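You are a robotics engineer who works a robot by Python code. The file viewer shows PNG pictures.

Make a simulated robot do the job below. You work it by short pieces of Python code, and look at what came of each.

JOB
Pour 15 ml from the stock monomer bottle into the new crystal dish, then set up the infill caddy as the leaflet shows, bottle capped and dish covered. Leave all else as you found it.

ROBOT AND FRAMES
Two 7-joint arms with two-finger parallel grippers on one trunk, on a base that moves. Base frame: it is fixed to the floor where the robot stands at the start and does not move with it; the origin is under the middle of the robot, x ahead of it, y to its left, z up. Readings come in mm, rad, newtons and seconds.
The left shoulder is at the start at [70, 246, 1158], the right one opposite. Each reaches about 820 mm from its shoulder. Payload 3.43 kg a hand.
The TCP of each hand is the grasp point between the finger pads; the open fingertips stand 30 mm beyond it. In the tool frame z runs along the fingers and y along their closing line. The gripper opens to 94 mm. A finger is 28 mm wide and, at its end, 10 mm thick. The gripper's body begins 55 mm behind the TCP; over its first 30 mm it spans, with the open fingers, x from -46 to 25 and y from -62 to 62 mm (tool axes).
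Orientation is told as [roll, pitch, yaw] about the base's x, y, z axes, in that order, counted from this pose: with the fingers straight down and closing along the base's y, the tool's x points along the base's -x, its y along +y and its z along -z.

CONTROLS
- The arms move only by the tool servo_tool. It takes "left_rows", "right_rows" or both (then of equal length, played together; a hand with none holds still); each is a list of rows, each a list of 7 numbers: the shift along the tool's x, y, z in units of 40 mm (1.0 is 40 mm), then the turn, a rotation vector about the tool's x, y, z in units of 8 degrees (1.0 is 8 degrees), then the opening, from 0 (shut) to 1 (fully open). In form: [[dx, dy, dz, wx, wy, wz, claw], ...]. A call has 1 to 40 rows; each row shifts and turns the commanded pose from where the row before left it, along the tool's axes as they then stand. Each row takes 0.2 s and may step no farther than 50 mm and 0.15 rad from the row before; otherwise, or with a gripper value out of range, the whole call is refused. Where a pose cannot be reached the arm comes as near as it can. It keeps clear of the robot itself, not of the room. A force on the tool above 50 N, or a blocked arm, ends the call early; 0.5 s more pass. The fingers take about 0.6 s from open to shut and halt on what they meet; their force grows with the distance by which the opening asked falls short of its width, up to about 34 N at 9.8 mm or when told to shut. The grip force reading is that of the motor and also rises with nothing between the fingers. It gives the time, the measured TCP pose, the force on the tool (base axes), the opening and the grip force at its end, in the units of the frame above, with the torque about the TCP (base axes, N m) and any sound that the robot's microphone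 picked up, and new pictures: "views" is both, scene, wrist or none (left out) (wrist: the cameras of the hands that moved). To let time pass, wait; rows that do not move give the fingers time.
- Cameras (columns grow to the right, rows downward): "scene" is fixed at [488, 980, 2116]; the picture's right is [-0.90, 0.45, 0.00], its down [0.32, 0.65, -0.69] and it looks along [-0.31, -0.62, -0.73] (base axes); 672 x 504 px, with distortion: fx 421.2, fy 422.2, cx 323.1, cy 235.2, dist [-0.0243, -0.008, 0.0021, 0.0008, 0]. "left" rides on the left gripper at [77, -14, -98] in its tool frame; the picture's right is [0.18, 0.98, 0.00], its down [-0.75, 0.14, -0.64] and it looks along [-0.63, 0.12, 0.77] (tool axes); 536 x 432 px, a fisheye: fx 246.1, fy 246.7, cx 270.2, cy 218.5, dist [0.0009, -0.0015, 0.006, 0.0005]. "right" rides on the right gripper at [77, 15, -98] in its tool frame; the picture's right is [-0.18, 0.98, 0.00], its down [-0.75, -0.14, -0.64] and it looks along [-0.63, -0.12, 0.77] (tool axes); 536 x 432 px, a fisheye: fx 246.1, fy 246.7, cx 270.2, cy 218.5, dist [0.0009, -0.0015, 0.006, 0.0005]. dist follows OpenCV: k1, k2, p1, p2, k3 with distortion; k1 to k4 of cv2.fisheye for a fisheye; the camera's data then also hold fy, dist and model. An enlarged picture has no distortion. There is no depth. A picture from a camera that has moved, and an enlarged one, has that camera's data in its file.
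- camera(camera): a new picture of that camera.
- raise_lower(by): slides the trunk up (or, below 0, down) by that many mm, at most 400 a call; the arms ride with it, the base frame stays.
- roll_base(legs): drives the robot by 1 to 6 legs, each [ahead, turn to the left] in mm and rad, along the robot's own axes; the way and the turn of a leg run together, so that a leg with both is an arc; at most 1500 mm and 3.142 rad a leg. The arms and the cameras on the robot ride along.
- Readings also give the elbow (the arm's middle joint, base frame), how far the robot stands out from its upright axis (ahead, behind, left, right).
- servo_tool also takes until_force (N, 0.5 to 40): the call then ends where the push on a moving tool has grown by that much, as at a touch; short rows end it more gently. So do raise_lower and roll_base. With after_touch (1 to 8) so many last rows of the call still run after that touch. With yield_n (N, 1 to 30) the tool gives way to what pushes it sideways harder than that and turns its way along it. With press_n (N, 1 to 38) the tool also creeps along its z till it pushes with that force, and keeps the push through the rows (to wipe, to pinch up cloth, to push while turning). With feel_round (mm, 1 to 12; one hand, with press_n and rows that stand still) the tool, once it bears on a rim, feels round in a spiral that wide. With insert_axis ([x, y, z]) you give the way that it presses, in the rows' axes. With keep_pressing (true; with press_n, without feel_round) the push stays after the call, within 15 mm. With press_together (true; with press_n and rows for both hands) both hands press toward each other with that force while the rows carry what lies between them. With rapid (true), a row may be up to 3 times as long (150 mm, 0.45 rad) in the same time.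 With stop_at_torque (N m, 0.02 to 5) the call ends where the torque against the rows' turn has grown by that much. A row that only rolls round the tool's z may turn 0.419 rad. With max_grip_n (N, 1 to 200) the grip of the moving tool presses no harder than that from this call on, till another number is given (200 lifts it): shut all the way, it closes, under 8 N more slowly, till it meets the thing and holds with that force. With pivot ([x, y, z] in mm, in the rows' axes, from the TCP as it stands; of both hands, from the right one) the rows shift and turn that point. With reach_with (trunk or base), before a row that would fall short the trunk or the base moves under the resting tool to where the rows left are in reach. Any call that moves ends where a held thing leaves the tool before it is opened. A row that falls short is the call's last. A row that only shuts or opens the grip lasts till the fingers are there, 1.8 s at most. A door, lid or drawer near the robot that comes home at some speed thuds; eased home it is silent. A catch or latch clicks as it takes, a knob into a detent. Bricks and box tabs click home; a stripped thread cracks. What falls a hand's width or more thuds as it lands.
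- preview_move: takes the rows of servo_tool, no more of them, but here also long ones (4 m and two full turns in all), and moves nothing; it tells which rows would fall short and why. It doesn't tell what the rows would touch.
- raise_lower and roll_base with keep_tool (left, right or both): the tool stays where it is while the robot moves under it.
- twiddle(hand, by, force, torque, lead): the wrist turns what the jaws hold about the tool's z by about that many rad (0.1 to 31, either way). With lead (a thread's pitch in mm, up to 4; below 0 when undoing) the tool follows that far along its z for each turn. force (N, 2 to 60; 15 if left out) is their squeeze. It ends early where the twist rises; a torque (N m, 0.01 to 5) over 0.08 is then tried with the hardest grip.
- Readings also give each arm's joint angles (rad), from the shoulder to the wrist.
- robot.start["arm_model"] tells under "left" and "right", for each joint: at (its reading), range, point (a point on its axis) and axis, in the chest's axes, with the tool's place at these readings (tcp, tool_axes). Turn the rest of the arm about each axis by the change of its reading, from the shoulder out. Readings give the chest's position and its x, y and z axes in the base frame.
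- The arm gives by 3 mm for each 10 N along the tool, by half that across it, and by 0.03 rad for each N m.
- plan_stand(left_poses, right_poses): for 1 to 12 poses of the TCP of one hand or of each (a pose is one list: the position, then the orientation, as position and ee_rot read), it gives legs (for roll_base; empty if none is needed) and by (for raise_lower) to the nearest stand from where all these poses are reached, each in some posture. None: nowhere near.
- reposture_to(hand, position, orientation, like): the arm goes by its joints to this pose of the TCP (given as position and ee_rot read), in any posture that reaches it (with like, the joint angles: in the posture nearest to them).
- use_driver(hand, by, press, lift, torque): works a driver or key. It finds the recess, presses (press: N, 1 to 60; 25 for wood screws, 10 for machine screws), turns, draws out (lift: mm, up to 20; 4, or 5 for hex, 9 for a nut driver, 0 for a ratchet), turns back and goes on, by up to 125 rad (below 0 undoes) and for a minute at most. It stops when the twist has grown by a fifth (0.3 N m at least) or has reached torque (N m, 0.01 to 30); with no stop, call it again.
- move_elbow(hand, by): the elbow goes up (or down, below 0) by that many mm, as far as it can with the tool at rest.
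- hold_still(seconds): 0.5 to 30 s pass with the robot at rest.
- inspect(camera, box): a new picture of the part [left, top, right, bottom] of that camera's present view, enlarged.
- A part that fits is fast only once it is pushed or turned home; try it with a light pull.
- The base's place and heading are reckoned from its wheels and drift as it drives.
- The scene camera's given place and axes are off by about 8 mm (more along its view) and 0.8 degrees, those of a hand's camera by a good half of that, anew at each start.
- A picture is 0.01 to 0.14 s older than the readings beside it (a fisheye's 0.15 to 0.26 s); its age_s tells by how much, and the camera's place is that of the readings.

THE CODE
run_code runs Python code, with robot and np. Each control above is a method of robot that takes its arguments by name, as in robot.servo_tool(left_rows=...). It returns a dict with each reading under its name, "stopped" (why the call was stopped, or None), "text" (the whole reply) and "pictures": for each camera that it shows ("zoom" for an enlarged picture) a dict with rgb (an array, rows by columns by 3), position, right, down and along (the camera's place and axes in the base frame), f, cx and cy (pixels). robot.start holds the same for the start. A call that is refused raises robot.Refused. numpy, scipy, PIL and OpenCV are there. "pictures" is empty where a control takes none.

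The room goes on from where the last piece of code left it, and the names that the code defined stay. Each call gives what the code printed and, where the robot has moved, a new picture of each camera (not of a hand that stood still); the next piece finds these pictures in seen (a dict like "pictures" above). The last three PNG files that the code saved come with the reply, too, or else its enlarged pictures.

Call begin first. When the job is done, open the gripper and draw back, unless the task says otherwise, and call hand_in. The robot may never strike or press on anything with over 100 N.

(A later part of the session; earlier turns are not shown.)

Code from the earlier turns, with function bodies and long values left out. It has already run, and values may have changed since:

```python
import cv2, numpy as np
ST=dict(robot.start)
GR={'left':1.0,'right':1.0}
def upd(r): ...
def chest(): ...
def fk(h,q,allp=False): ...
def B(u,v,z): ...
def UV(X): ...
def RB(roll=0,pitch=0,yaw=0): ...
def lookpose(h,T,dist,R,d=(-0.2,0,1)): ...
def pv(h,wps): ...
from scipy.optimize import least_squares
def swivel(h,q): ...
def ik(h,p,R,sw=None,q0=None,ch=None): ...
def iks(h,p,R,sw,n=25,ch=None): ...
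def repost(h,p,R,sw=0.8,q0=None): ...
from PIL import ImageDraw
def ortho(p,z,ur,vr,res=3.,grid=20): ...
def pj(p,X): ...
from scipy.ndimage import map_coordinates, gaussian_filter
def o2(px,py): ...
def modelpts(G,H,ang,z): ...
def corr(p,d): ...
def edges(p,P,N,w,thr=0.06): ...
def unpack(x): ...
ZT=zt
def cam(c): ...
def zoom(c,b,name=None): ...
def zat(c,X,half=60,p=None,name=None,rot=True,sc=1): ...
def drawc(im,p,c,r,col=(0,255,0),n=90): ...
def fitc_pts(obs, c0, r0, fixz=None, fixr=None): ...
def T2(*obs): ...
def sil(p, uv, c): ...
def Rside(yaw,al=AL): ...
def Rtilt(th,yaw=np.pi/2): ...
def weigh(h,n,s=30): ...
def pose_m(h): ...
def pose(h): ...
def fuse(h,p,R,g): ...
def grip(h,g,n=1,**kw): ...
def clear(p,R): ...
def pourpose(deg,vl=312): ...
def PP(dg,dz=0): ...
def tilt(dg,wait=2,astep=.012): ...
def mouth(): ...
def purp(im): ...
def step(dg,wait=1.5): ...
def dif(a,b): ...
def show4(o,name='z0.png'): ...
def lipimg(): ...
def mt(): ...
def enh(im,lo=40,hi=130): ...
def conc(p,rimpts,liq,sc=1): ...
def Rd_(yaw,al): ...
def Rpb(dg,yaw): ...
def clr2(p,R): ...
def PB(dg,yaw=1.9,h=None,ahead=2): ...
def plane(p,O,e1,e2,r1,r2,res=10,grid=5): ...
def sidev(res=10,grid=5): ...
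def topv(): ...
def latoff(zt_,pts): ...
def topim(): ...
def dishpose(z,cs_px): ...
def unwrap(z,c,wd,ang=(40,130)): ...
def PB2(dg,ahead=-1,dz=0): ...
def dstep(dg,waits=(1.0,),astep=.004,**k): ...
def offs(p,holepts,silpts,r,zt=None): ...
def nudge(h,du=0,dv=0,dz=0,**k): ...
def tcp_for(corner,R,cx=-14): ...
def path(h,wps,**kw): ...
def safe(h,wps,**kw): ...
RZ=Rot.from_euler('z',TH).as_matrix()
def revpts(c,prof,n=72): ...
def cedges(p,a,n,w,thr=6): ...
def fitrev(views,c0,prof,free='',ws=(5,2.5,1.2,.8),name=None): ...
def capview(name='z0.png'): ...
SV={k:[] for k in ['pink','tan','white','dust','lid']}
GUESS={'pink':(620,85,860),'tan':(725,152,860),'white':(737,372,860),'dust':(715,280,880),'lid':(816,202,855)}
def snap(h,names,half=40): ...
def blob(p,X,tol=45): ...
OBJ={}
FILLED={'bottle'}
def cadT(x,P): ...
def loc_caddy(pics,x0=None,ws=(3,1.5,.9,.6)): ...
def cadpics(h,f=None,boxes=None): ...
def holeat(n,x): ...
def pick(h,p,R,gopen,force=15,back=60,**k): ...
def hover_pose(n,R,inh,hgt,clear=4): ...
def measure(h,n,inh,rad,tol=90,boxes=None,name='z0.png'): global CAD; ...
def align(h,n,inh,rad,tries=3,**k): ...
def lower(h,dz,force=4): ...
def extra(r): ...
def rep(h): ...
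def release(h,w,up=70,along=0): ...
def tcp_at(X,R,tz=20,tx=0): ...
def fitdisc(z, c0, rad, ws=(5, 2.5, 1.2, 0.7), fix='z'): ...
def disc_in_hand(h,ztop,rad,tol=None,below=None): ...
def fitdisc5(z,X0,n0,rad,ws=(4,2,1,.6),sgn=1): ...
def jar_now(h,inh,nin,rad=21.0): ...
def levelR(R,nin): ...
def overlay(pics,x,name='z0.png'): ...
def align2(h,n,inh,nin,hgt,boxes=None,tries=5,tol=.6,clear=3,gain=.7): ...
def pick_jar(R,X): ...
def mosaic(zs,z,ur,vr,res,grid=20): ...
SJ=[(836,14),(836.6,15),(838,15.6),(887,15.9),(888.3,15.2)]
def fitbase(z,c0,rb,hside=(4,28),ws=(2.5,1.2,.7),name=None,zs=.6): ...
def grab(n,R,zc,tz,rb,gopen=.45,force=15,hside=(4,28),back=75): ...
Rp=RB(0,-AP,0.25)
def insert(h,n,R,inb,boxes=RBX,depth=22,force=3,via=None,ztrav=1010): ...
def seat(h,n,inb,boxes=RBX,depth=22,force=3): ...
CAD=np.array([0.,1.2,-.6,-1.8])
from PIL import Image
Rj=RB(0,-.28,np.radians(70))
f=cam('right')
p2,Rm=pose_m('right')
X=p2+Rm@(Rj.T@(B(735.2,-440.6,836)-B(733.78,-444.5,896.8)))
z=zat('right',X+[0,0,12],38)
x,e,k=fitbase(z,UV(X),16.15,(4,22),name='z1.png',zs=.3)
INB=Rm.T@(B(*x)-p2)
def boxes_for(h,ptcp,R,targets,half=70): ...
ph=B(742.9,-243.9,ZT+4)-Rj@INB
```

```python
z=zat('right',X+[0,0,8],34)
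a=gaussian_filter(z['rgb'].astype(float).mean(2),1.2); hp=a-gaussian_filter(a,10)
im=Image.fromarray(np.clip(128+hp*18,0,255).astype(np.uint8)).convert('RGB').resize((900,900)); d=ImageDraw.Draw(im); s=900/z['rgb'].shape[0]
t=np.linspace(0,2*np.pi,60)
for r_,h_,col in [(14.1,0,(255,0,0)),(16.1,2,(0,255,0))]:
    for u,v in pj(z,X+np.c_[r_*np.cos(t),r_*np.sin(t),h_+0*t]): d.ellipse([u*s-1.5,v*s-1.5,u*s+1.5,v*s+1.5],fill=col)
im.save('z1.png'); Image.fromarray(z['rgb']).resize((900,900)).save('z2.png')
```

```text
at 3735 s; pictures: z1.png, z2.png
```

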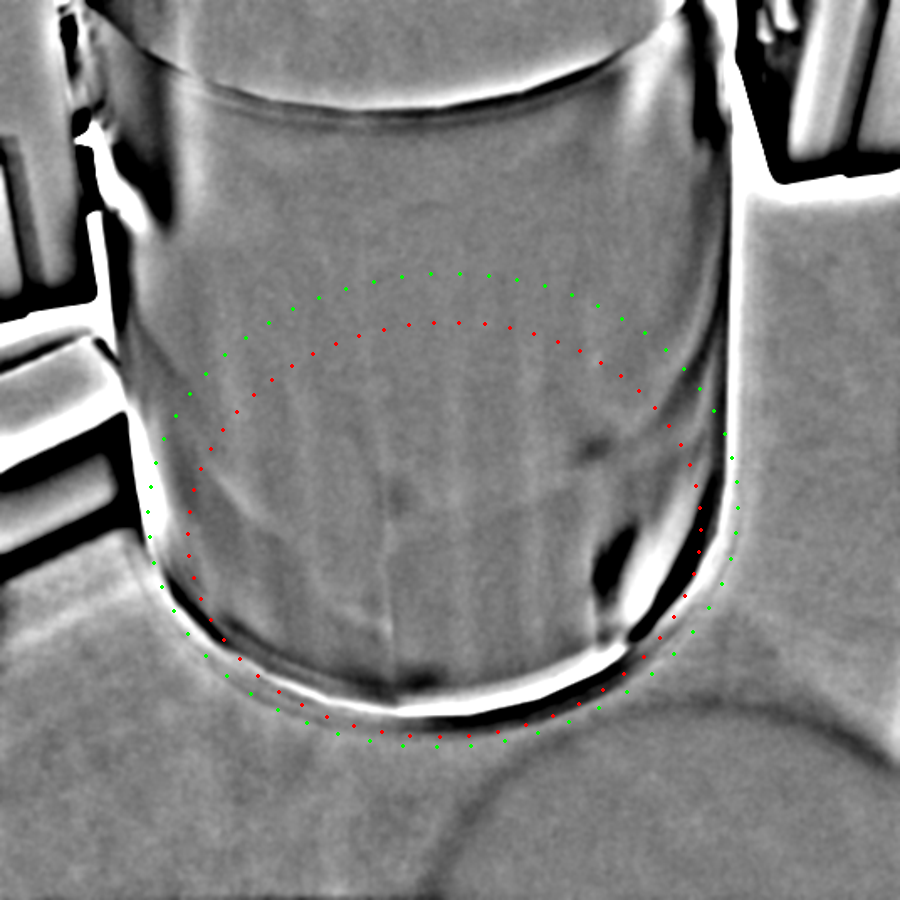

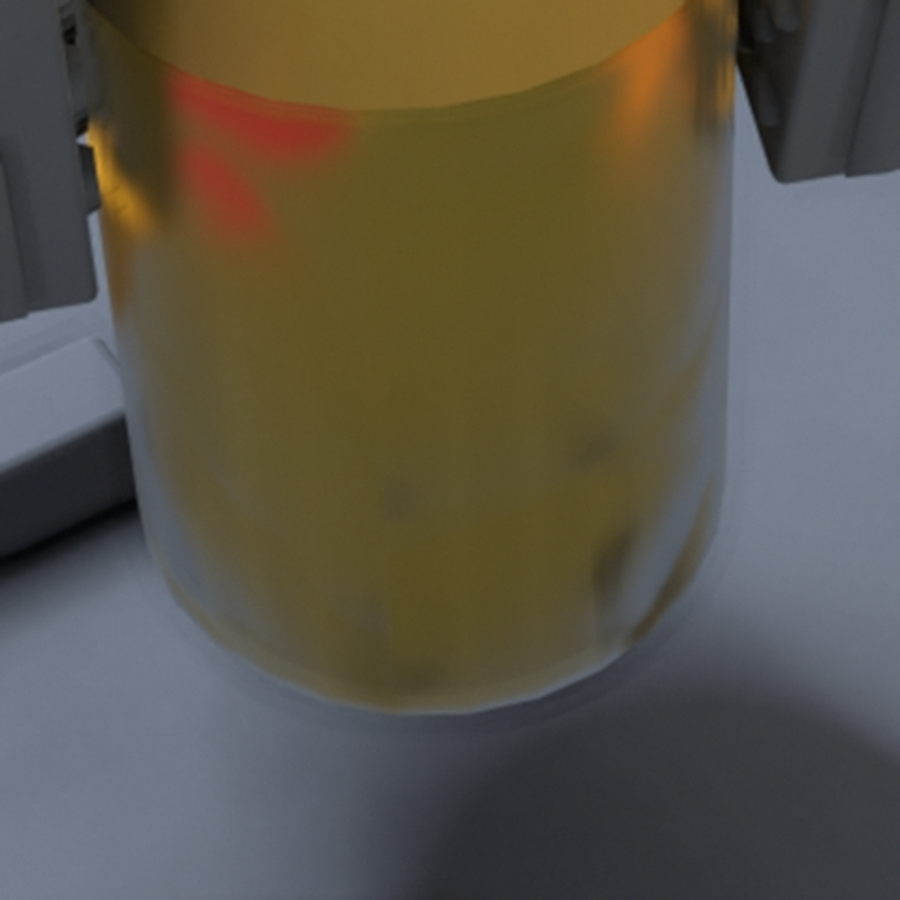

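```python
INB=Rm.T@(X+B(.5,1.6,.2)-p2); print(INB)
JBX=[[170,30,300,160],[290,30,430,190]]
ok=insert('right','gjar',Rj,INB,boxes=JBX,ztrav=1000)
print(ok)
```

```text
[11.149  0.074 59.852]
caddy [-0.8 -0.3 -0.2  2.7] 0.09 133 base-hole [-0.65  1.13  5.06]
caddy [ 0.4 -1.2 -0.  -0.2] 0.09 132 base-hole [-1.71  1.02  3.11]
caddy [-0.6 -0.7  0.3  2.2] 0.09 131 base-hole [ 0.78 -0.1   1.53]
caddy [-0.3 -0.3 -0.3  2.1] 0.1 131 base-hole [-0.04 -0.41  3.25]
went down 7.0 z 916.5 stopped True F [-0.07, -0.3, 0.44] M [0.0, 0.02, 0.01]
caddy [ 0.1  0.  -1.   1.3] 0.08 131 base-hole [ 0.77 -0.48  5.29]
caddy [ 1.2 -0.4 -1.3  1.5] 0.08 128 base-hole [-1.27  0.21  5.17]
caddy [ 0.4 -0.5 -0.4  1.3] 0.12 130 base-hole [0.26 0.96 1.94]
caddy [ 0.8 -1.2 -1.   0.7] 0.11 129 base-hole [0.3  0.71 2.73]
went down 4.2 z 916.6 stopped True F [0.14, -0.47, 0.15] M [0.0, -0.02, -0.03]
caddy [-0.7  0.1 -0.9  0.5] 0.12 128 base-hole [ 1.11 -1.67  1.25]
caddy [-0.3 -0.6 -0.5  0.5] 0.08 128 base-hole [0.41 1.2  3.19]
caddy [ 0.8 -1.  -0.7  1.8] 0.13 125 base-hole [-1.62 -0.21  2.56]
caddy [-1.2 -0.8 -0.4  0.1] 0.09 130 base-hole [ 1.58 -0.01  2.53]
went down 7.4 z 915.2 stopped True F [0.06, 0.06, 0.48] M [0.02, -0.02, 0.03]
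caddy [ 0.6  0.2 -1.  -0.6] 0.09 128 base-hole [ 0.17 -1.37  5.92]
caddy [ 0.5 -0.1 -0.8  2.5] 0.09 129 base-hole [0.34 0.58 3.93]
caddy [ 0.6 -0.2 -0.7  2.4] 0.11 128 base-hole [0.37 0.5  3.96]
caddy [ 1.1 -0.1 -0.6  0.3] 0.09 130 base-hole [-1.83 -0.05  3.37]
went down 5.5 z 915.5 stopped True F [-0.03, -0.22, 1.28] M [0.0, -0.02, 0.02]
False
at 3768 s; pictures: scene, right, z0.png
```

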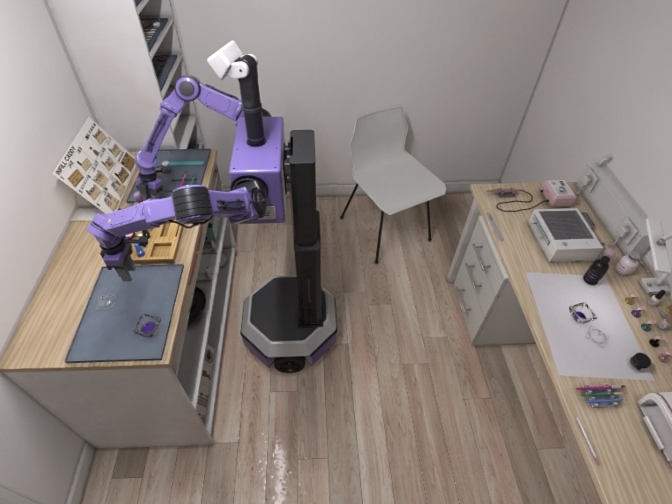

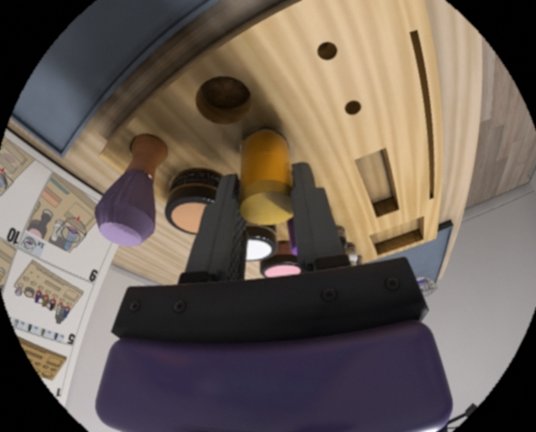

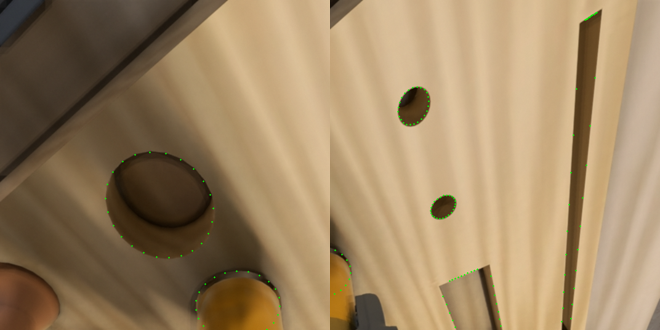

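```python
upd(robot.hold_still(seconds=.6)); p2,Rm=pose_m('right'); X=p2+Rm@INB
pics=cadpics('right',boxes=JBX); xc,e,k=loc_caddy(pics); hc=holeat('gjar',xc)
z=zat('right',X+[0,0,18],52); z0=z
for rb in (15.9,16.15):
    x,e,k=fitbase(z,UV(X),rb,(4,22),zs=.3); print(rb,x-UV(X),x-hc,e,k)
im=Image.fromarray(z['rgb']).resize((1000,1000)); d=ImageDraw.Draw(im); s=1000/z['rgb'].shape[0]
ax=Rm@Rj.T@[0,0,1.]
for C_,r_,col in [(B(*hc),16.8,(255,0,0)),(X+2*ax,16.0,(0,255,0)),(X+41*ax,16.0,(0,255,255)),(X+52*ax,16.0,(0,255,255))]:
    for u,v in pj(z,C_+np.c_[r_*np.cos(t),r_*np.sin(t),0*t]): d.ellipse([u*s-1.5,v*s-1.5,u*s+1.5,v*s+1.5],fill=col)
im.save('z1.png'); print(UV(ax),UV(X)-hc)
```

```text
15.9 [ 0.202 -2.446  2.173] [-0.944 -2.644  4.497] 0.11 47
16.15 [ 1.057 -0.859  0.046] [-0.088 -1.057  2.37 ] 0.09 44
[ 0.001 -0.002  1.   ] [-1.146 -0.197  2.324]
at 3769 s; pictures: scene, z1.png
```

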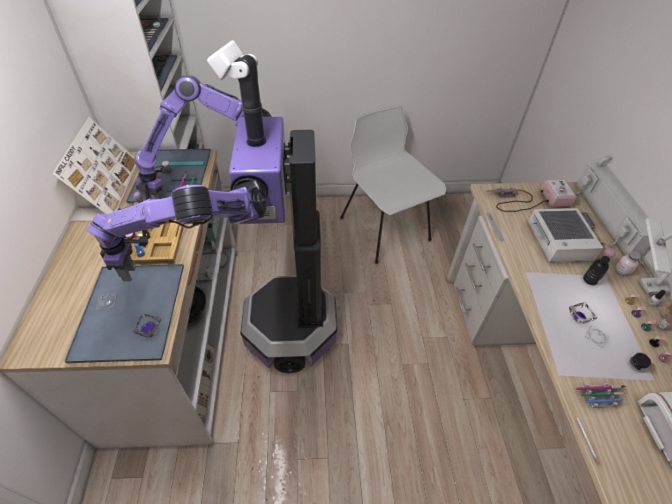

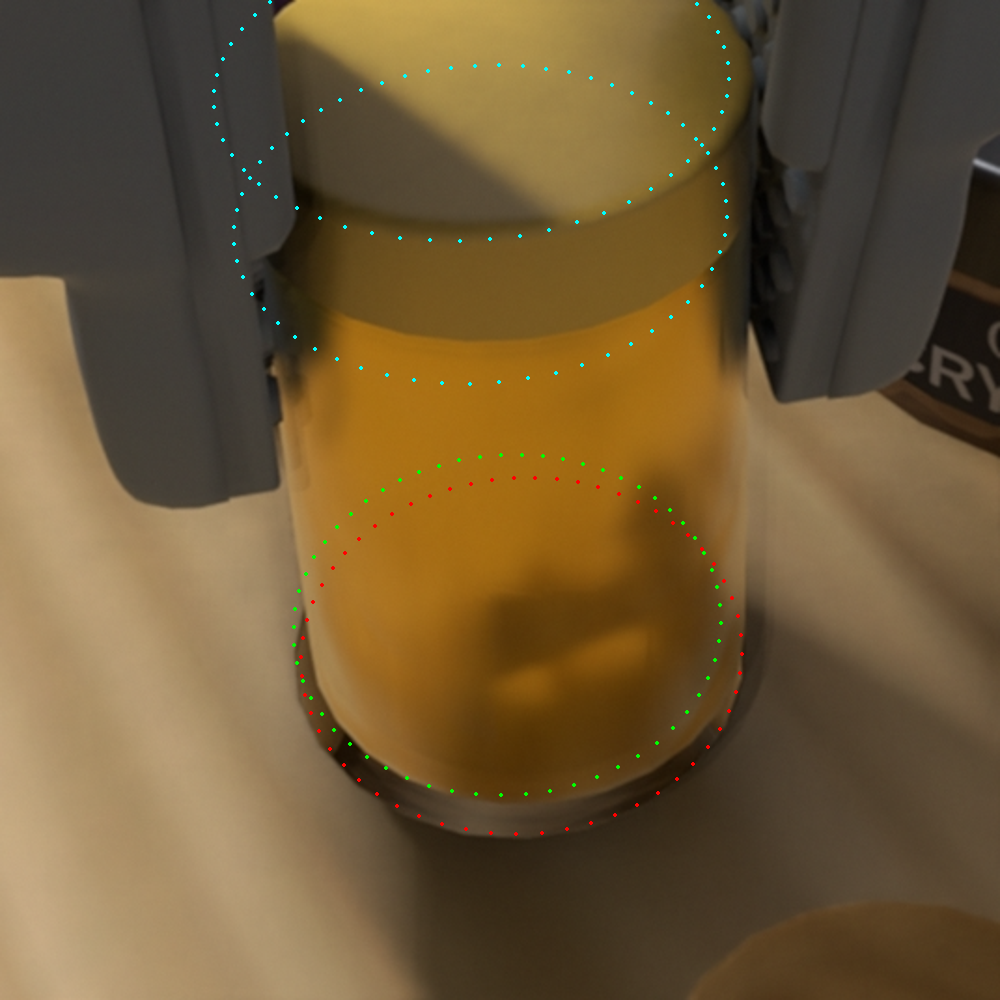

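```python
def off_now(h,n,inb,rb,boxes,hside=(4,22)):
    upd(robot.hold_still(seconds=.6)); p2,Rm=pose_m(h); X=p2+Rm@inb
    pics=cadpics(h,boxes=boxes); xc,e,k=loc_caddy(pics); hc=holeat(n,xc)
    z=zat(h,X+[0,0,12],38); x,e2,k2=fitbase(z,UV(X),rb,hside,zs=.2,name='z1.png'); print('base-hole',(x-hc).round(2),'shift',(x-UV(X)).round(2),e,e2); return x-hc
def feel(h,w=3,f=6,n=6):
    p,R=pose(h); r=upd(robot.servo_tool(**{h+'_rows':[[0,0,0,0,0,0,GR[h]]]*n},press_n=f,feel_round=w,insert_axis=[float(a) for a in R.T@[0,0,-1.]]))
    print(r['text'][:500]); pm,Rm=pose_m(h); fuse(h,pm,Rm,1); print('moved',UV(pm-p)); return pm-p
grip('right',0,2,max_grip_n=22)
o=off_now('right','gjar',INB,16.15,JBX)
d=feel('right',3,6)
```

```text
right UV [ 742.2 -249.8  921.8] F [0.7, 0.3, 0.1] w 31.3 gf 19.7 
base-hole [-0.9  -1.51  3.66] shift [-1.12 -1.4  -0.04] 0.08 0.07
time: 3781.2
left_position: [697.3, -58.9, 1060.4]
left_ee_rot: [0.001, 0.0, -0.418]
left_wrist_force: [-1.1, 0.2, 0.6]
left_mean force: [-0.02, 0.01, 0.03]
left_moment: [0.0, 0.04, 0.01]
left_grip_width: 32.4
left_gripper_force: 0.1
left_joint angles: [2.793, 0.749, 0.08, 1.859, -0.506, -1.269, 0.63]
left_elbow: [447.5, 119.7, 1389.8]
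right_position: [578.5, -527.2, 897.1]
right_ee_rot: [-0.003, -0.286, 0.81]
right_wrist_force: [0.0, -0.2, 1.1]
right_mean force: [0.32, 0.0, 4.55]
right_moment: 
moved [  1.011   4.285 -24.736]
at 3781 s; pictures: scene, right, z1.png
```

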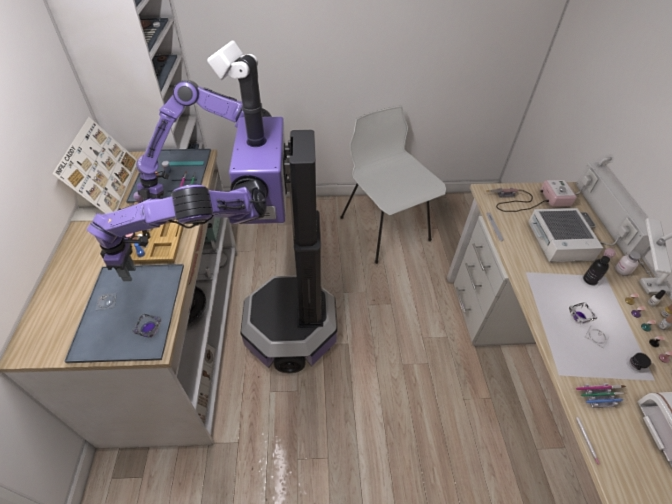

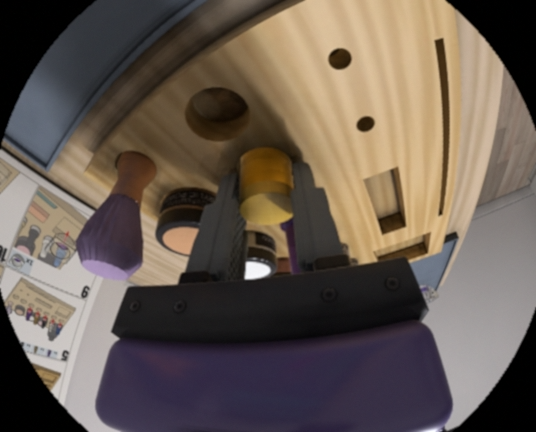

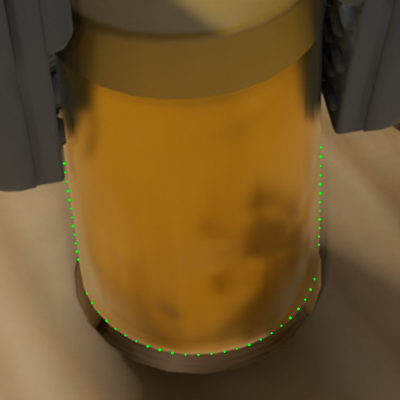

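```python
release('right',42,100); FILLED.add('gjar')
upd(robot.hold_still(seconds=.6)); pics=cadpics('right',boxes=[[170,30,330,190],[270,30,430,190]]); print(loc_caddy(pics))
safe('right',[(B(761,-566,1000),Rj)],g=.48,quiet=True)
upd(robot.hold_still(seconds=.6)); z=zat('right',B(*OBJ['sjar'],860),45); x=fitrev([z],OBJ['sjar'],SJ,name='z2.png'); print(x)
print(UV(ST['right_elbow']))
```

```text
right UV [ 743.3 -245.5  896.3] F [1.0, 0.2, 0.4] w 42.3 gf 0.1 
(array([-0.225,  1.108, -1.156,  1.253]), 0.11, 194)
(array([ 764.426, -560.332,    0.   ,    0.001]), 0.18, 73)
[ 443.137 -594.034 1323.8  ]
at 3789 s; pictures: scene, right, z2.png
```

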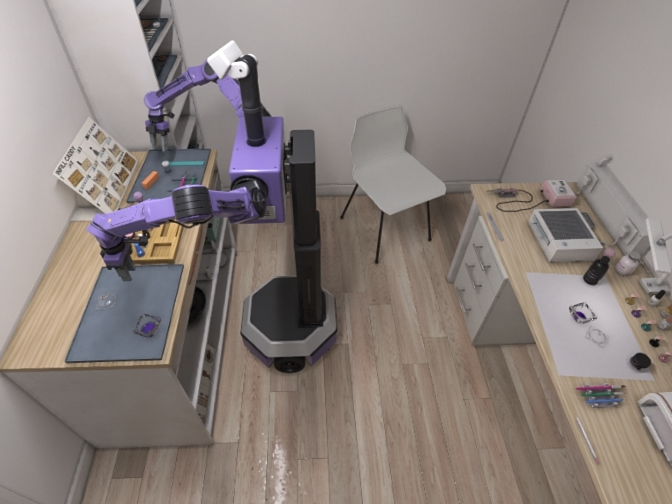

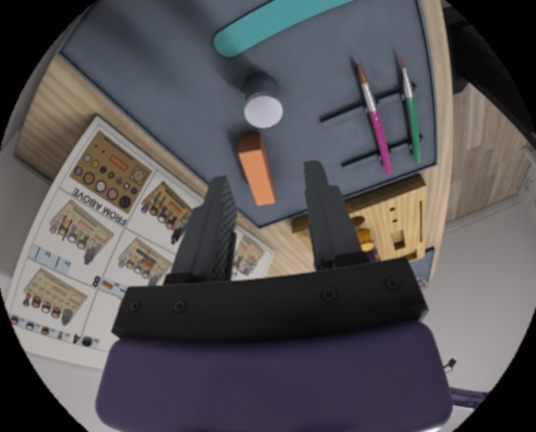

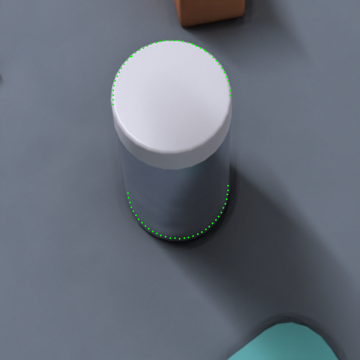

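```python
c=OBJ['sjar']=np.array([763.4,-561.4]); pg=tcp_at(B(c[0],c[1],883),Rj,15)
pick('right',pg,Rj,.48,20,60)
upd(robot.hold_still(seconds=.5)); p,Rm=pose_m('right'); zg=(p[2]+pose('right')[0][2])/2
nudge('right',0,0,22,step=6); upd(robot.hold_still(seconds=.6)); p2,Rm=pose_m('right')
X=p2+Rm@(Rj.T@(B(c[0],c[1],836)-np.r_[pg[:2],zg])); z=zat('right',X+[0,0,12],38)
x,e,k=fitbase(z,UV(X),16.15,(4,22),name='z1.png',zs=.2); print(x-UV(X),e,k)
INB=Rm.T@(B(*x)-p2); INB[0]+=1.5; print(INB)
p,Rn=pose('right'); hc=holeat('sjar',CAD); ph=B(hc[0],hc[1],hc[2]+4)-Rj@INB
safe('right',[(np.r_[p[:2],990],Rn),(np.r_[ph[:2],990],Rj),(ph+[0,0,15],Rj)],step=25,quiet=True); r=path('right',[(ph,Rj)],step=4,until_force=3)
JB2=[[280,40,440,200],[330,120,460,250]]
o=off_now('right','sjar',INB,16.15,JB2)
```

```text
right UV [ 761.4 -565.2  897.7] F [-0.1, -0.5, 0.3] w 31.4 gf 19.8 
[ 0.474  2.166 -0.038] 0.08 44
[12.518  0.29  61.27 ]
right UV [ 742.2 -293.7  924.5] F [-0.8, -0.4, 0.3] w 31.4 gf 19.7 
base-hole [1.09 2.99 4.97] shift [ 0.42 -0.73 -0.  ] 0.09 0.03
at 3803 s; pictures: scene, right, z1.png
```

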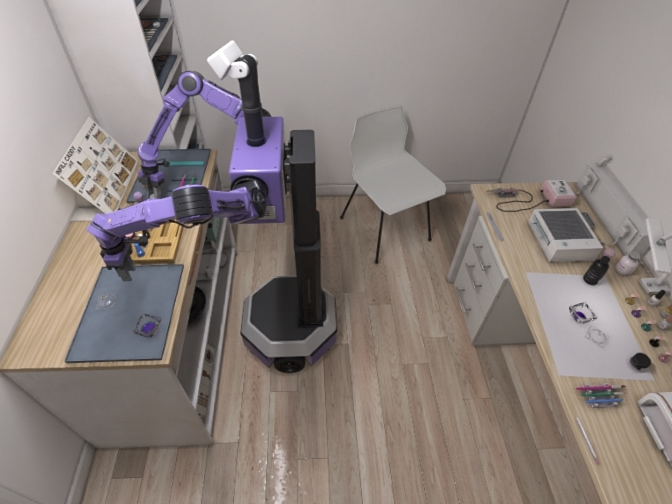

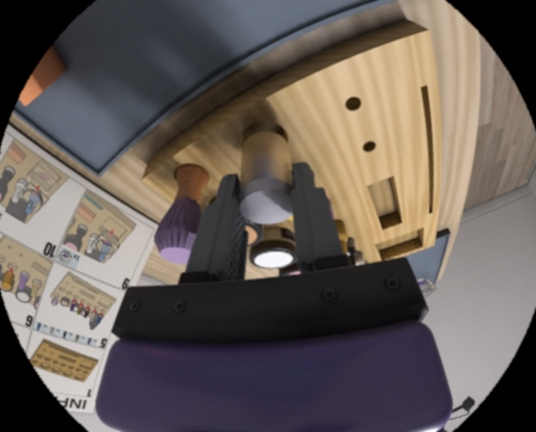

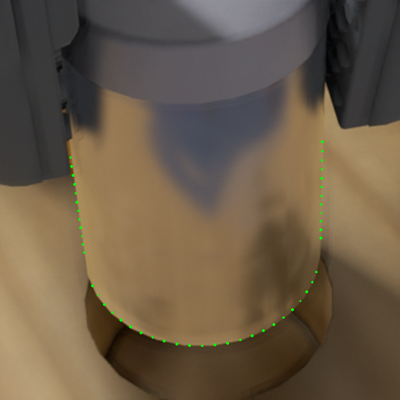

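```python
nudge('right',-.6,-1.6,-2.5); o=off_now('right','sjar',INB,16.15,JB2)
d=feel('right',3,5); print(UV(pose_m('right')[0]))
if pose_m('right')[0][2]<901:
    release('right',42,110); FILLED.add('sjar')
```

```text
base-hole [0.53 1.31 2.73] shift [-0.22  0.37  0.05] 0.09 0.06
time: 3824.2
left_position: [694.9, -59.0, 1060.1]
left_ee_rot: [0.001, -0.002, -0.418]
left_wrist_force: [-0.8, 1.4, -0.6]
left_mean force: [-0.02, 0.0, -0.08]
left_moment: [0.01, -0.03, -0.05]
left_grip_width: 32.4
left_gripper_force: 0.1
left_joint angles: [2.793, 0.749, 0.08, 1.859, -0.506, -1.267, 0.63]
left_elbow: [451.1, 118.1, 1393.5]
right_position: [559.6, -571.7, 897.9]
right_ee_rot: [0.014, -0.287, 0.871]
right_wrist_force: [-1.4, 0.5, 5.9]
right_mean force: [-0.06, -0.21, 3.8]
right
moved [  2.463   1.496 -24.128]
[ 744.081 -293.83   897.9  ]
right UV [ 744.2 -293.8  897.9] F [0.3, 0.3, 0.0] w 42.2 gf 0.1
at 3828 s; pictures: scene, right, z1.png
```

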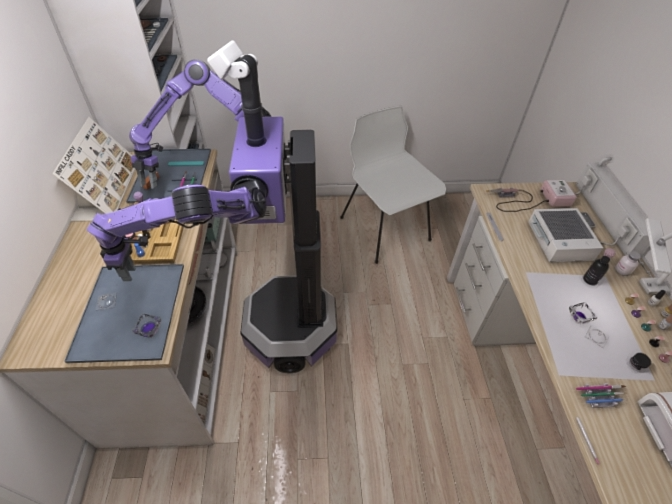

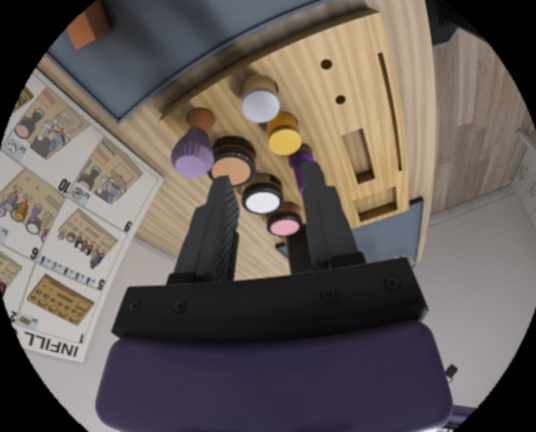

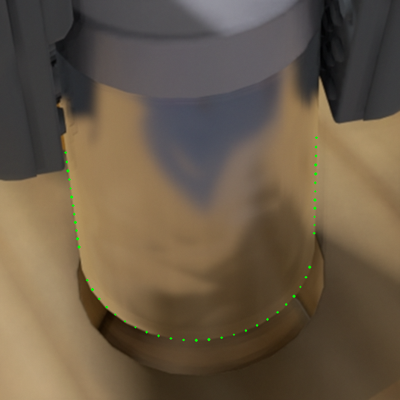

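```python
GUESS.update({'buf':(822,-472,850),'fileA':(762,-619,838),'fileB':(610,-619,838),'bh':(645,-390,846),'bt':(645,-525,846)})
for n in ['buf','fileA','fileB','bh','bt']: SV[n]=[]
FV=[]
for P,R in [((800,-440,1000),Rj),((730,-540,1010),Rj),((740,-500,1020),RB(0,-.1,.2))]:
    safe('right',[(B(*P),R)],quiet=True); upd(robot.hold_still(seconds=.7)); f=cam('right'); FV.append(f)
    SV['buf'].append(zat('right',B(*GUESS['buf']),75,f))
Image.fromarray(np.hstack([cv2.resize(z['rgb'],(600,600)) for z in SV['buf']])).save('z1.png'); print([z['rgb'].shape for z in SV['buf']])
ortho(SV['buf'][0],861,(780,865),(-535,-410),res=7,grid=10).save('z2.png')
```

```text
[(536, 536, 3), (536, 536, 3), (536, 536, 3)]
at 3836 s; pictures: scene, right, z1.png, z2.png
```

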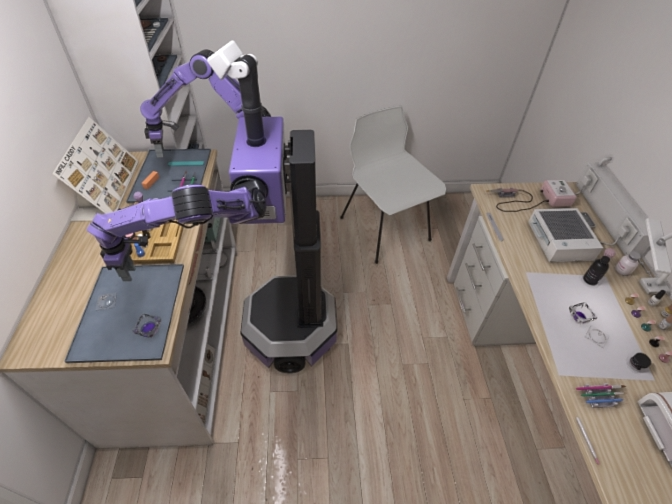

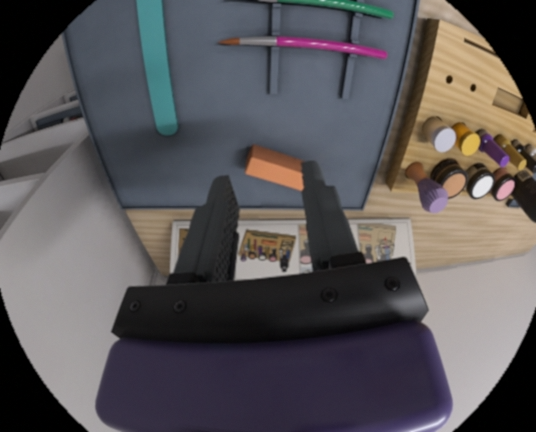

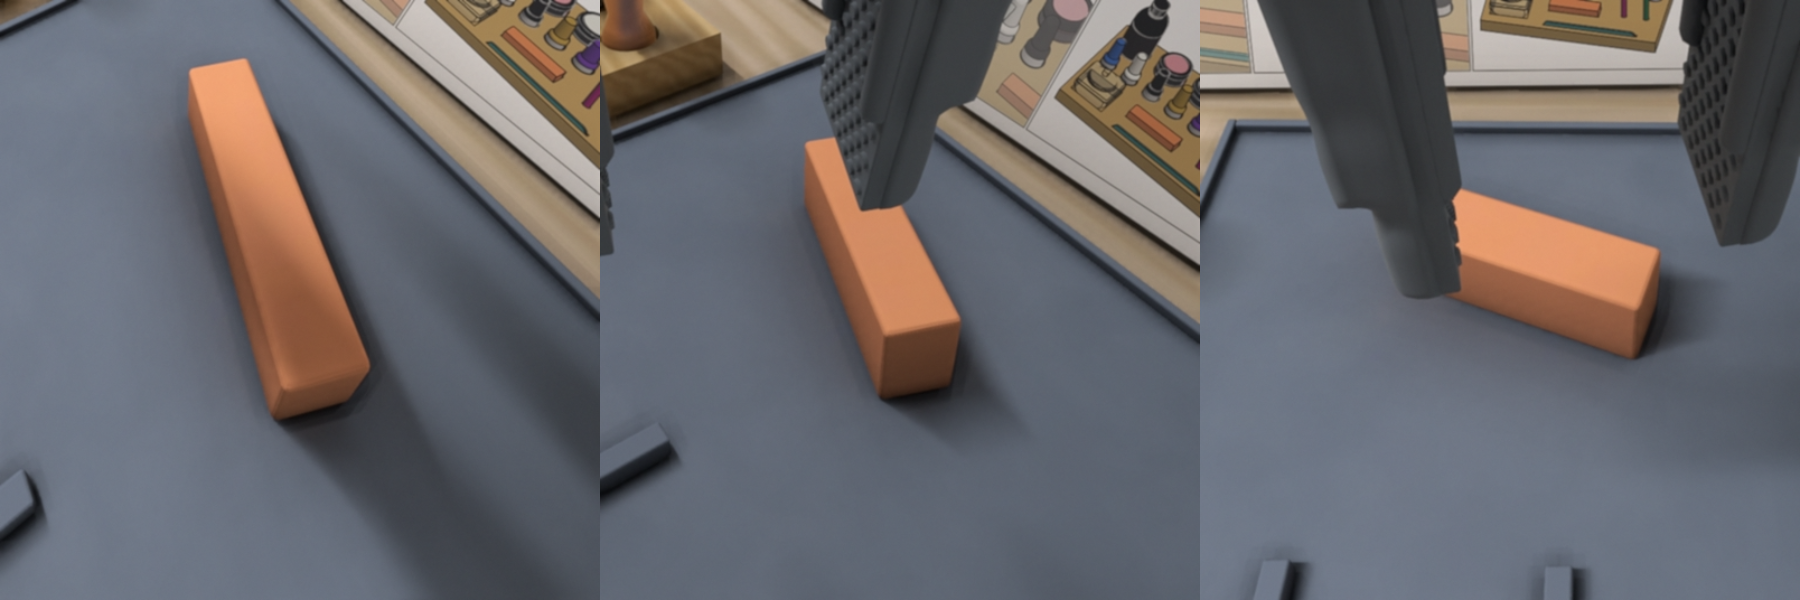

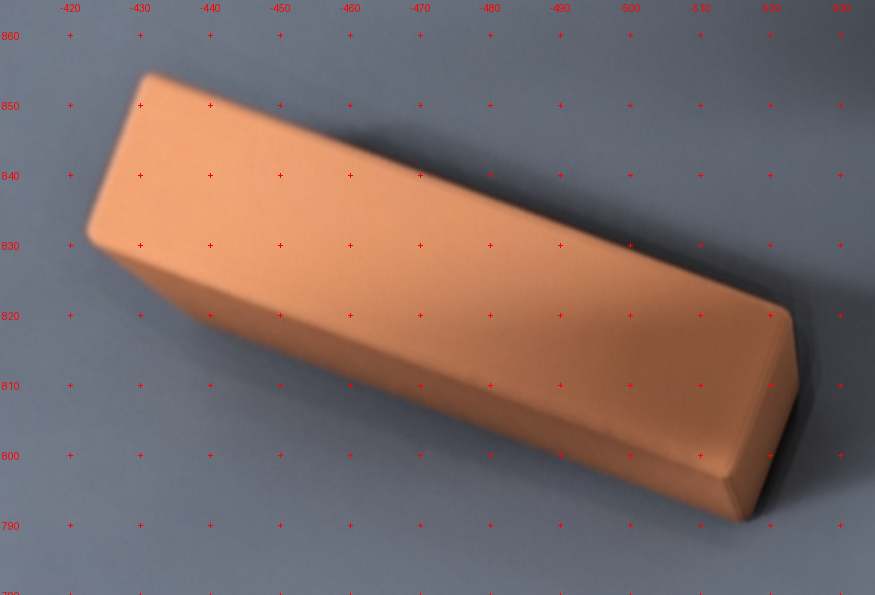

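```python
def boxc(x,sg): # x: u,v,yaw,hw,hl,H,z0
    c,s=np.cos(x[2]),np.sin(x[2]); sg=np.array(sg,float).reshape(-1,3); a=sg[:,0]*x[3]; b=sg[:,1]*x[4]
    return np.c_[x[0]+c*a-s*b,x[1]+s*a+c*b,x[6]+sg[:,2]*x[5]]@RZ.T
OB=[(0,(-1,1,1),(189,70)),(0,(1,1,1),(247,58)),(0,(1,-1,1),(370,366)),(0,(-1,-1,1),(281,391)),(0,(-1,-1,0),(275,420)),(0,(1,-1,0),(351,400)),
(1,(-1,1,1),(205,142)),(1,(-1,-1,1),(283,336)),(1,(1,-1,1),(360,320)),(1,(-1,-1,0),(282,400)),(1,(1,-1,0),(351,384)),(1,(-1,1,0),(205,206)),
(2,(-1,-1,1),(437,310)),(2,(1,-1,1),(460,250)),(2,(-1,-1,0),(435,359)),(2,(1,-1,0),(455,300))]
s=least_squares(lambda x:np.r_[np.concatenate([pj(SV['buf'][i],boxc(x,sg))[0]-np.array(uv)*536/600 for i,sg,uv in OB]),(x[6]-836)*3],[825,-472,-.35,12.5,47.5,25,836]); print(s.x,np.abs(s.fun).max()); BUF=s.x
Rb=RB(0,-.0,np.radians(90))
safe('right',[(B(680,-330,1030),Rj),(B(640,-140,1030),RB(0,-.15,np.radians(45)))],quiet=True); upd(robot.hold_still(seconds=.7)); f=cam('right')
zb=zat('right',B(675,-151,850),80,f); zf=zat('right',B(623,-191,850),110,f)
print(loc_caddy([zb,zf]))
ortho(zb,ZT,(645,705),(-215,-90),res=8,grid=10).save('z1.png'); Image.fromarray(zb['rgb']).resize((900,900)).save('z2.png'); print(UV(zb['position']))
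```

```text
[ 822.348 -475.214   -0.359   12.17    46.896   33.057  837.541] 5.081502618430875
(array([ 0.063,  0.958,  0.2  , -3.644]), 0.15, 271)
[ 561.714 -193.619 1113.522]
at 3841 s; pictures: scene, right, z1.png, z2.png
```

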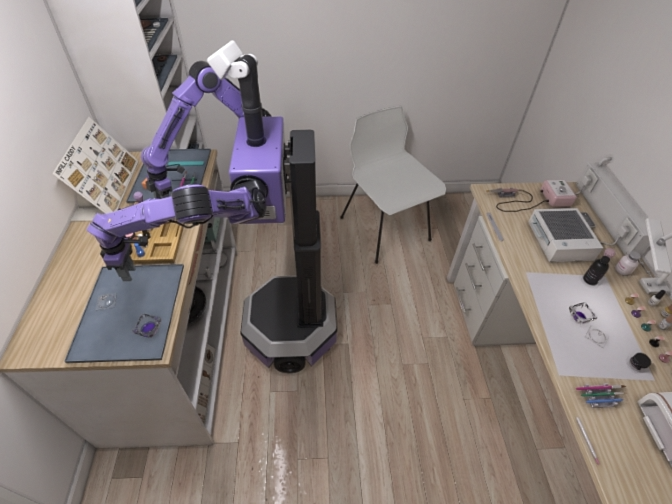

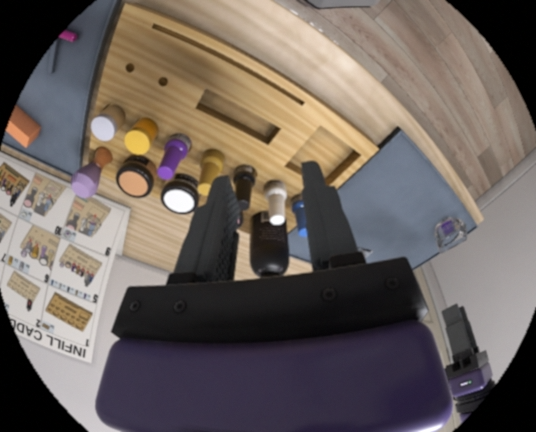

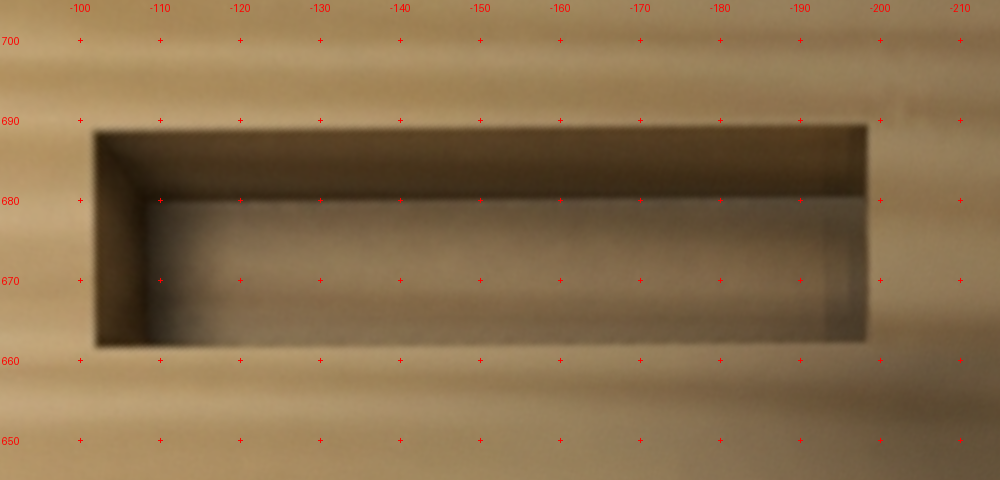

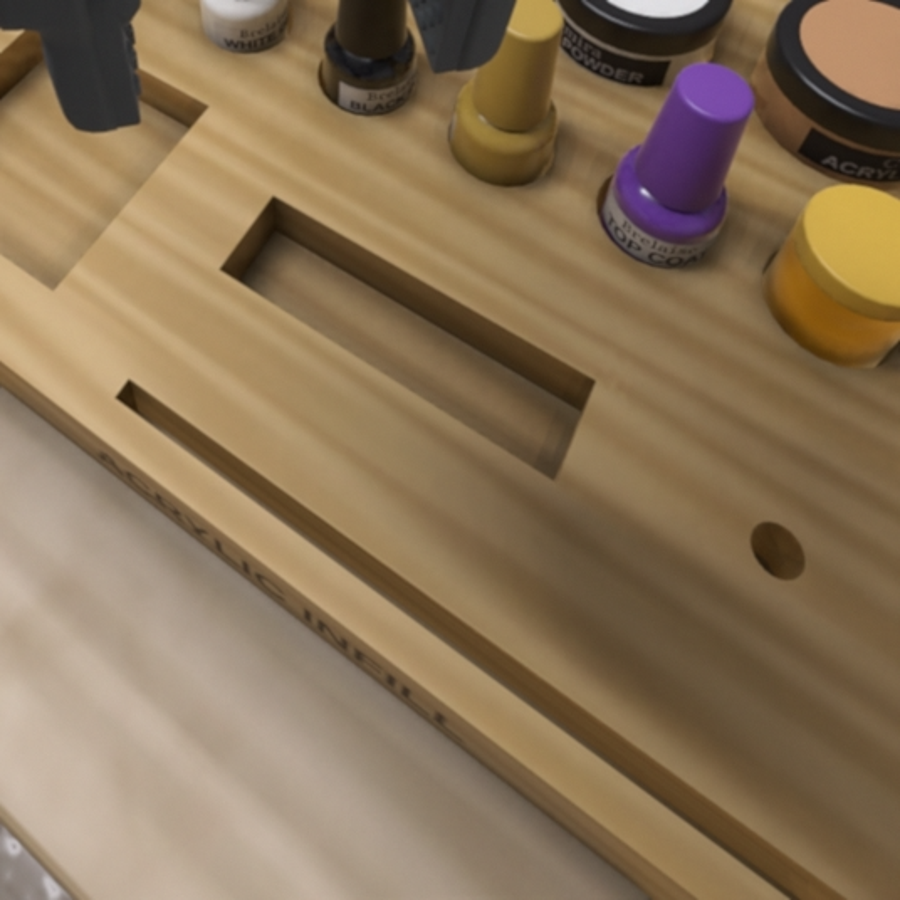

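```python
def boxedges(x,r=1.0,n=10):
    # sample points on the 12 edges (pulled in for the rounding), with their directions
    E=[]; k=r*.29
    for ax in range(3):
        for s1 in (-1,1):
            for s2 in (-1,1):
                for t_ in np.linspace(-.8,.8,n*(2 if ax==1 else 1)):
                    q=[s1,s2]; q.insert(ax,t_); E.append((ax,q))
    return E
def fitbox(views,x0,free=(0,1,2,3,4,5),ws=(3,1.5,.8),mask=None,name=None,sil_only=True):
    E=boxedges(x0); AX=np.array([e[0] for e in E]); Q=np.array([e[1] for e in E],float); x=np.array(x0,float); free=list(free)
    def pts(x,dq=0):
        Qq=Q+dq*np.eye(3)[AX]; y=x.copy(); y[3]-=.35;y[4]-=.35;y[5]-=.7;y[6]+=.35
        return boxc(y,np.c_[Qq[:,:2],(Qq[:,2]+1)/2])
    for w in ws:
        D=[]
        for p in views:
            c,s_=np.cos(x[2]),np.sin(x[2]); A=np.array([[c,s_,0],[-s_,c,0],[0,0,1]])@RZ.T; P=pts(x); V=(p['position']-P)@A.T
            vis=np.array([[ (V[i,a]*Q[i,a]>0) for a in range(3) if a!=AX[i]] for i in range(len(Q))]); sel=np.where(vis.sum(1)==1)[0]
            a=pj(p,P[sel]); tt=pj(p,pts(x,.01)[sel])-a; n=np.c_[tt[:,1],-tt[:,0]]; n/=np.linalg.norm(n,axis=1)[:,None]
            sc=p['f']/((P.mean(0)-p['position'])@p['along']); ok,e=cedges(p,a,n,max(3,w*sc))
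            if mask is not None: ok&=mask(p,e,n,sc)
            D.append((p,sel[ok],e[ok],n[ok],sc))
        def f(y):
            xx=x.copy(); xx[free]=y; P=pts(xx); return np.concatenate([((pj(p,P[i])-e)*n).sum(1)/sc for p,i,e,n,sc in D]+[(xx-x0)*[.02,.02,1,.02,.02,.02,.02]])
        s=least_squares(f,x[free],loss='cauchy',f_scale=max(.15,w/5)); x[free]=s.x
    if name:
        ims=[]
        for p,i,e,n,sc in D:
            im=Image.fromarray(p['rgb']); d=ImageDraw.Draw(im)
            for u,v in pj(p,pts(x)[i]): d.ellipse([u-1.3,v-1.3,u+1.3,v+1.3],fill=(0,255,0))
            ims.append(np.array(im.resize((500,500))))
        Image.fromarray(np.hstack(ims)).save(name)
    return x,round(float(np.median(np.abs(s.fun))),2),len(s.fun)
x,e,k=fitbox(SV['buf'],[822.3,-475.2,-.359,12.5,47.5,35,836],name='z1.png'); print(x,e,k); BUF=x
Rbf=RB(0,0,np.pi/2+BUF[2]); pg=B(BUF[0],BUF[1],893)
safe('right',[(B(760,-400,1030),Rj),(pg+[0,0,45],Rbf)],g=.42,quiet=True)
upd(robot.hold_still(seconds=.6)); z=zat('right',B(BUF[0],BUF[1]-15,855),85); print(fitbox([z],BUF,free=(0,1,2),name='z2.png'))
```

```text
[ 822.367 -475.301   -0.354   12.163   47.142   35.669  836.   ] 0.14 174
(array([ 821.355, -474.054,   -0.353,   12.163,   47.142,   35.669,  836.   ]), 0.14, 87)
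at 3845 s; pictures: scene, right, z1.png, z2.png
```

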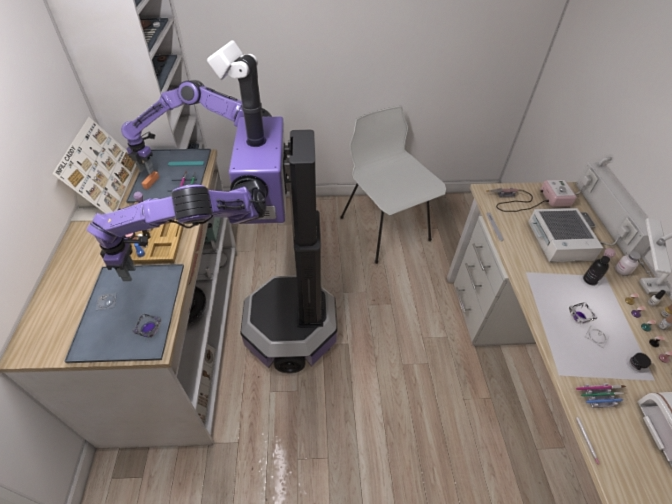

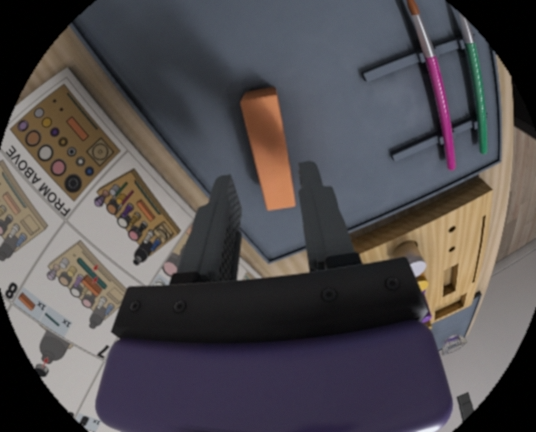

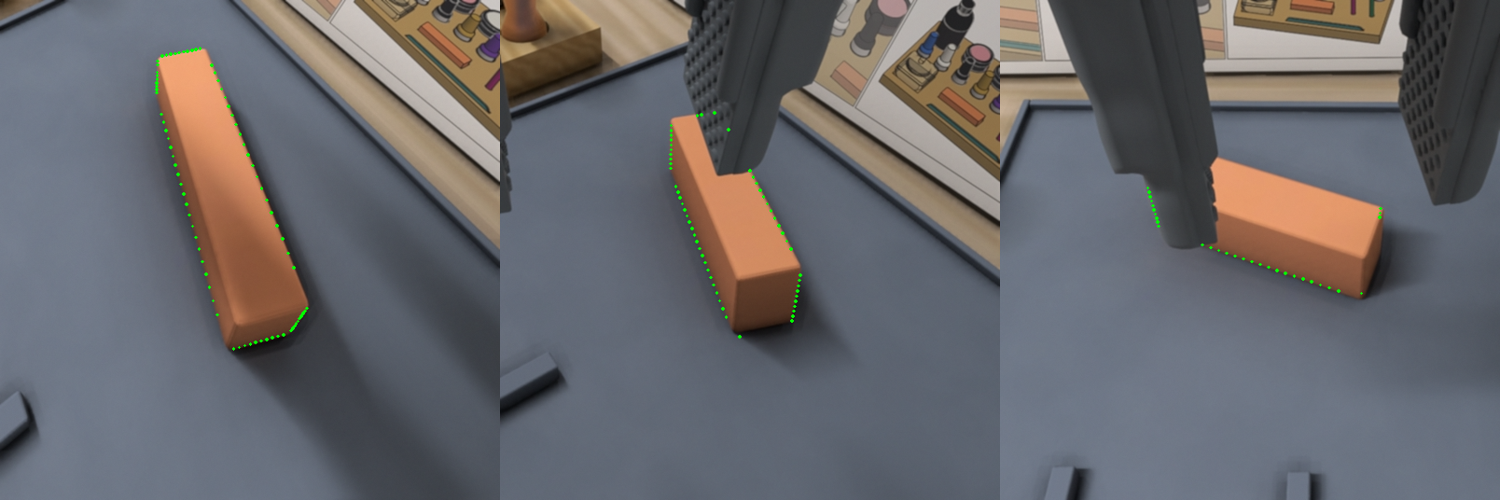

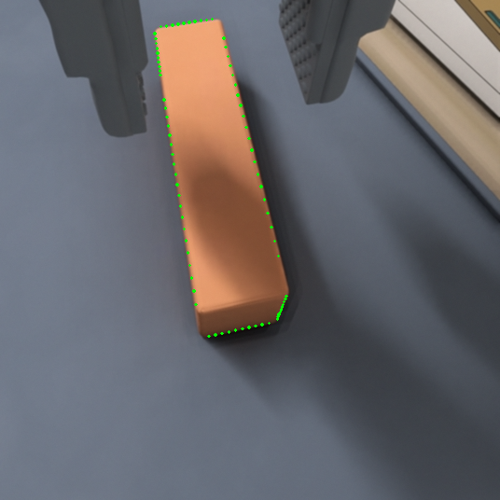

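```python
Rbf=RB(0,0,np.pi/2-.3535); pg=B(822,-474.9,892)
pick('right',pg,Rbf,.42,18,30)
upd(robot.hold_still(seconds=.6)); p,Rm=pose_m('right'); z=zat('right',B(BUF[0],BUF[1]-15,855),105)
x,e,k=fitbox([z],BUF,free=(0,1,2),name='z1.png'); print(x,e,k)
INB=Rm.T@(B(x[0],x[1],836)-p); AXB=Rm.T@B(-np.sin(x[2]),np.cos(x[2]),0); print(INB,AXB)
nudge('right',0,0,25,step=6); upd(robot.hold_still(seconds=.6)); p,Rm=pose_m('right'); X=UV(p+Rm@INB)
z=zat('right',B(X[0],X[1]-15,X[2]+18),105); x0=np.r_[X[:2],x[2:6],X[2]]; x2,e,k=fitbox([z],x0,free=(0,1,2),name='z2.png'); print(x2-x0,e,k)
```

```text
right UV [ 822.5 -474.2  892. ] F [-0.3, -0.6, 0.6] w 23.9 gf 16.4 
[ 822.476 -474.785   -0.348   12.163   47.142   35.669  836.   ] 0.14 56
[ 1.188 -0.122 55.899] [-1.     0.007  0.001]
[ 0.445  0.511 -0.007  0.     0.     0.     0.   ] 0.21 63
at 3853 s; pictures: scene, right, z1.png, z2.png
```

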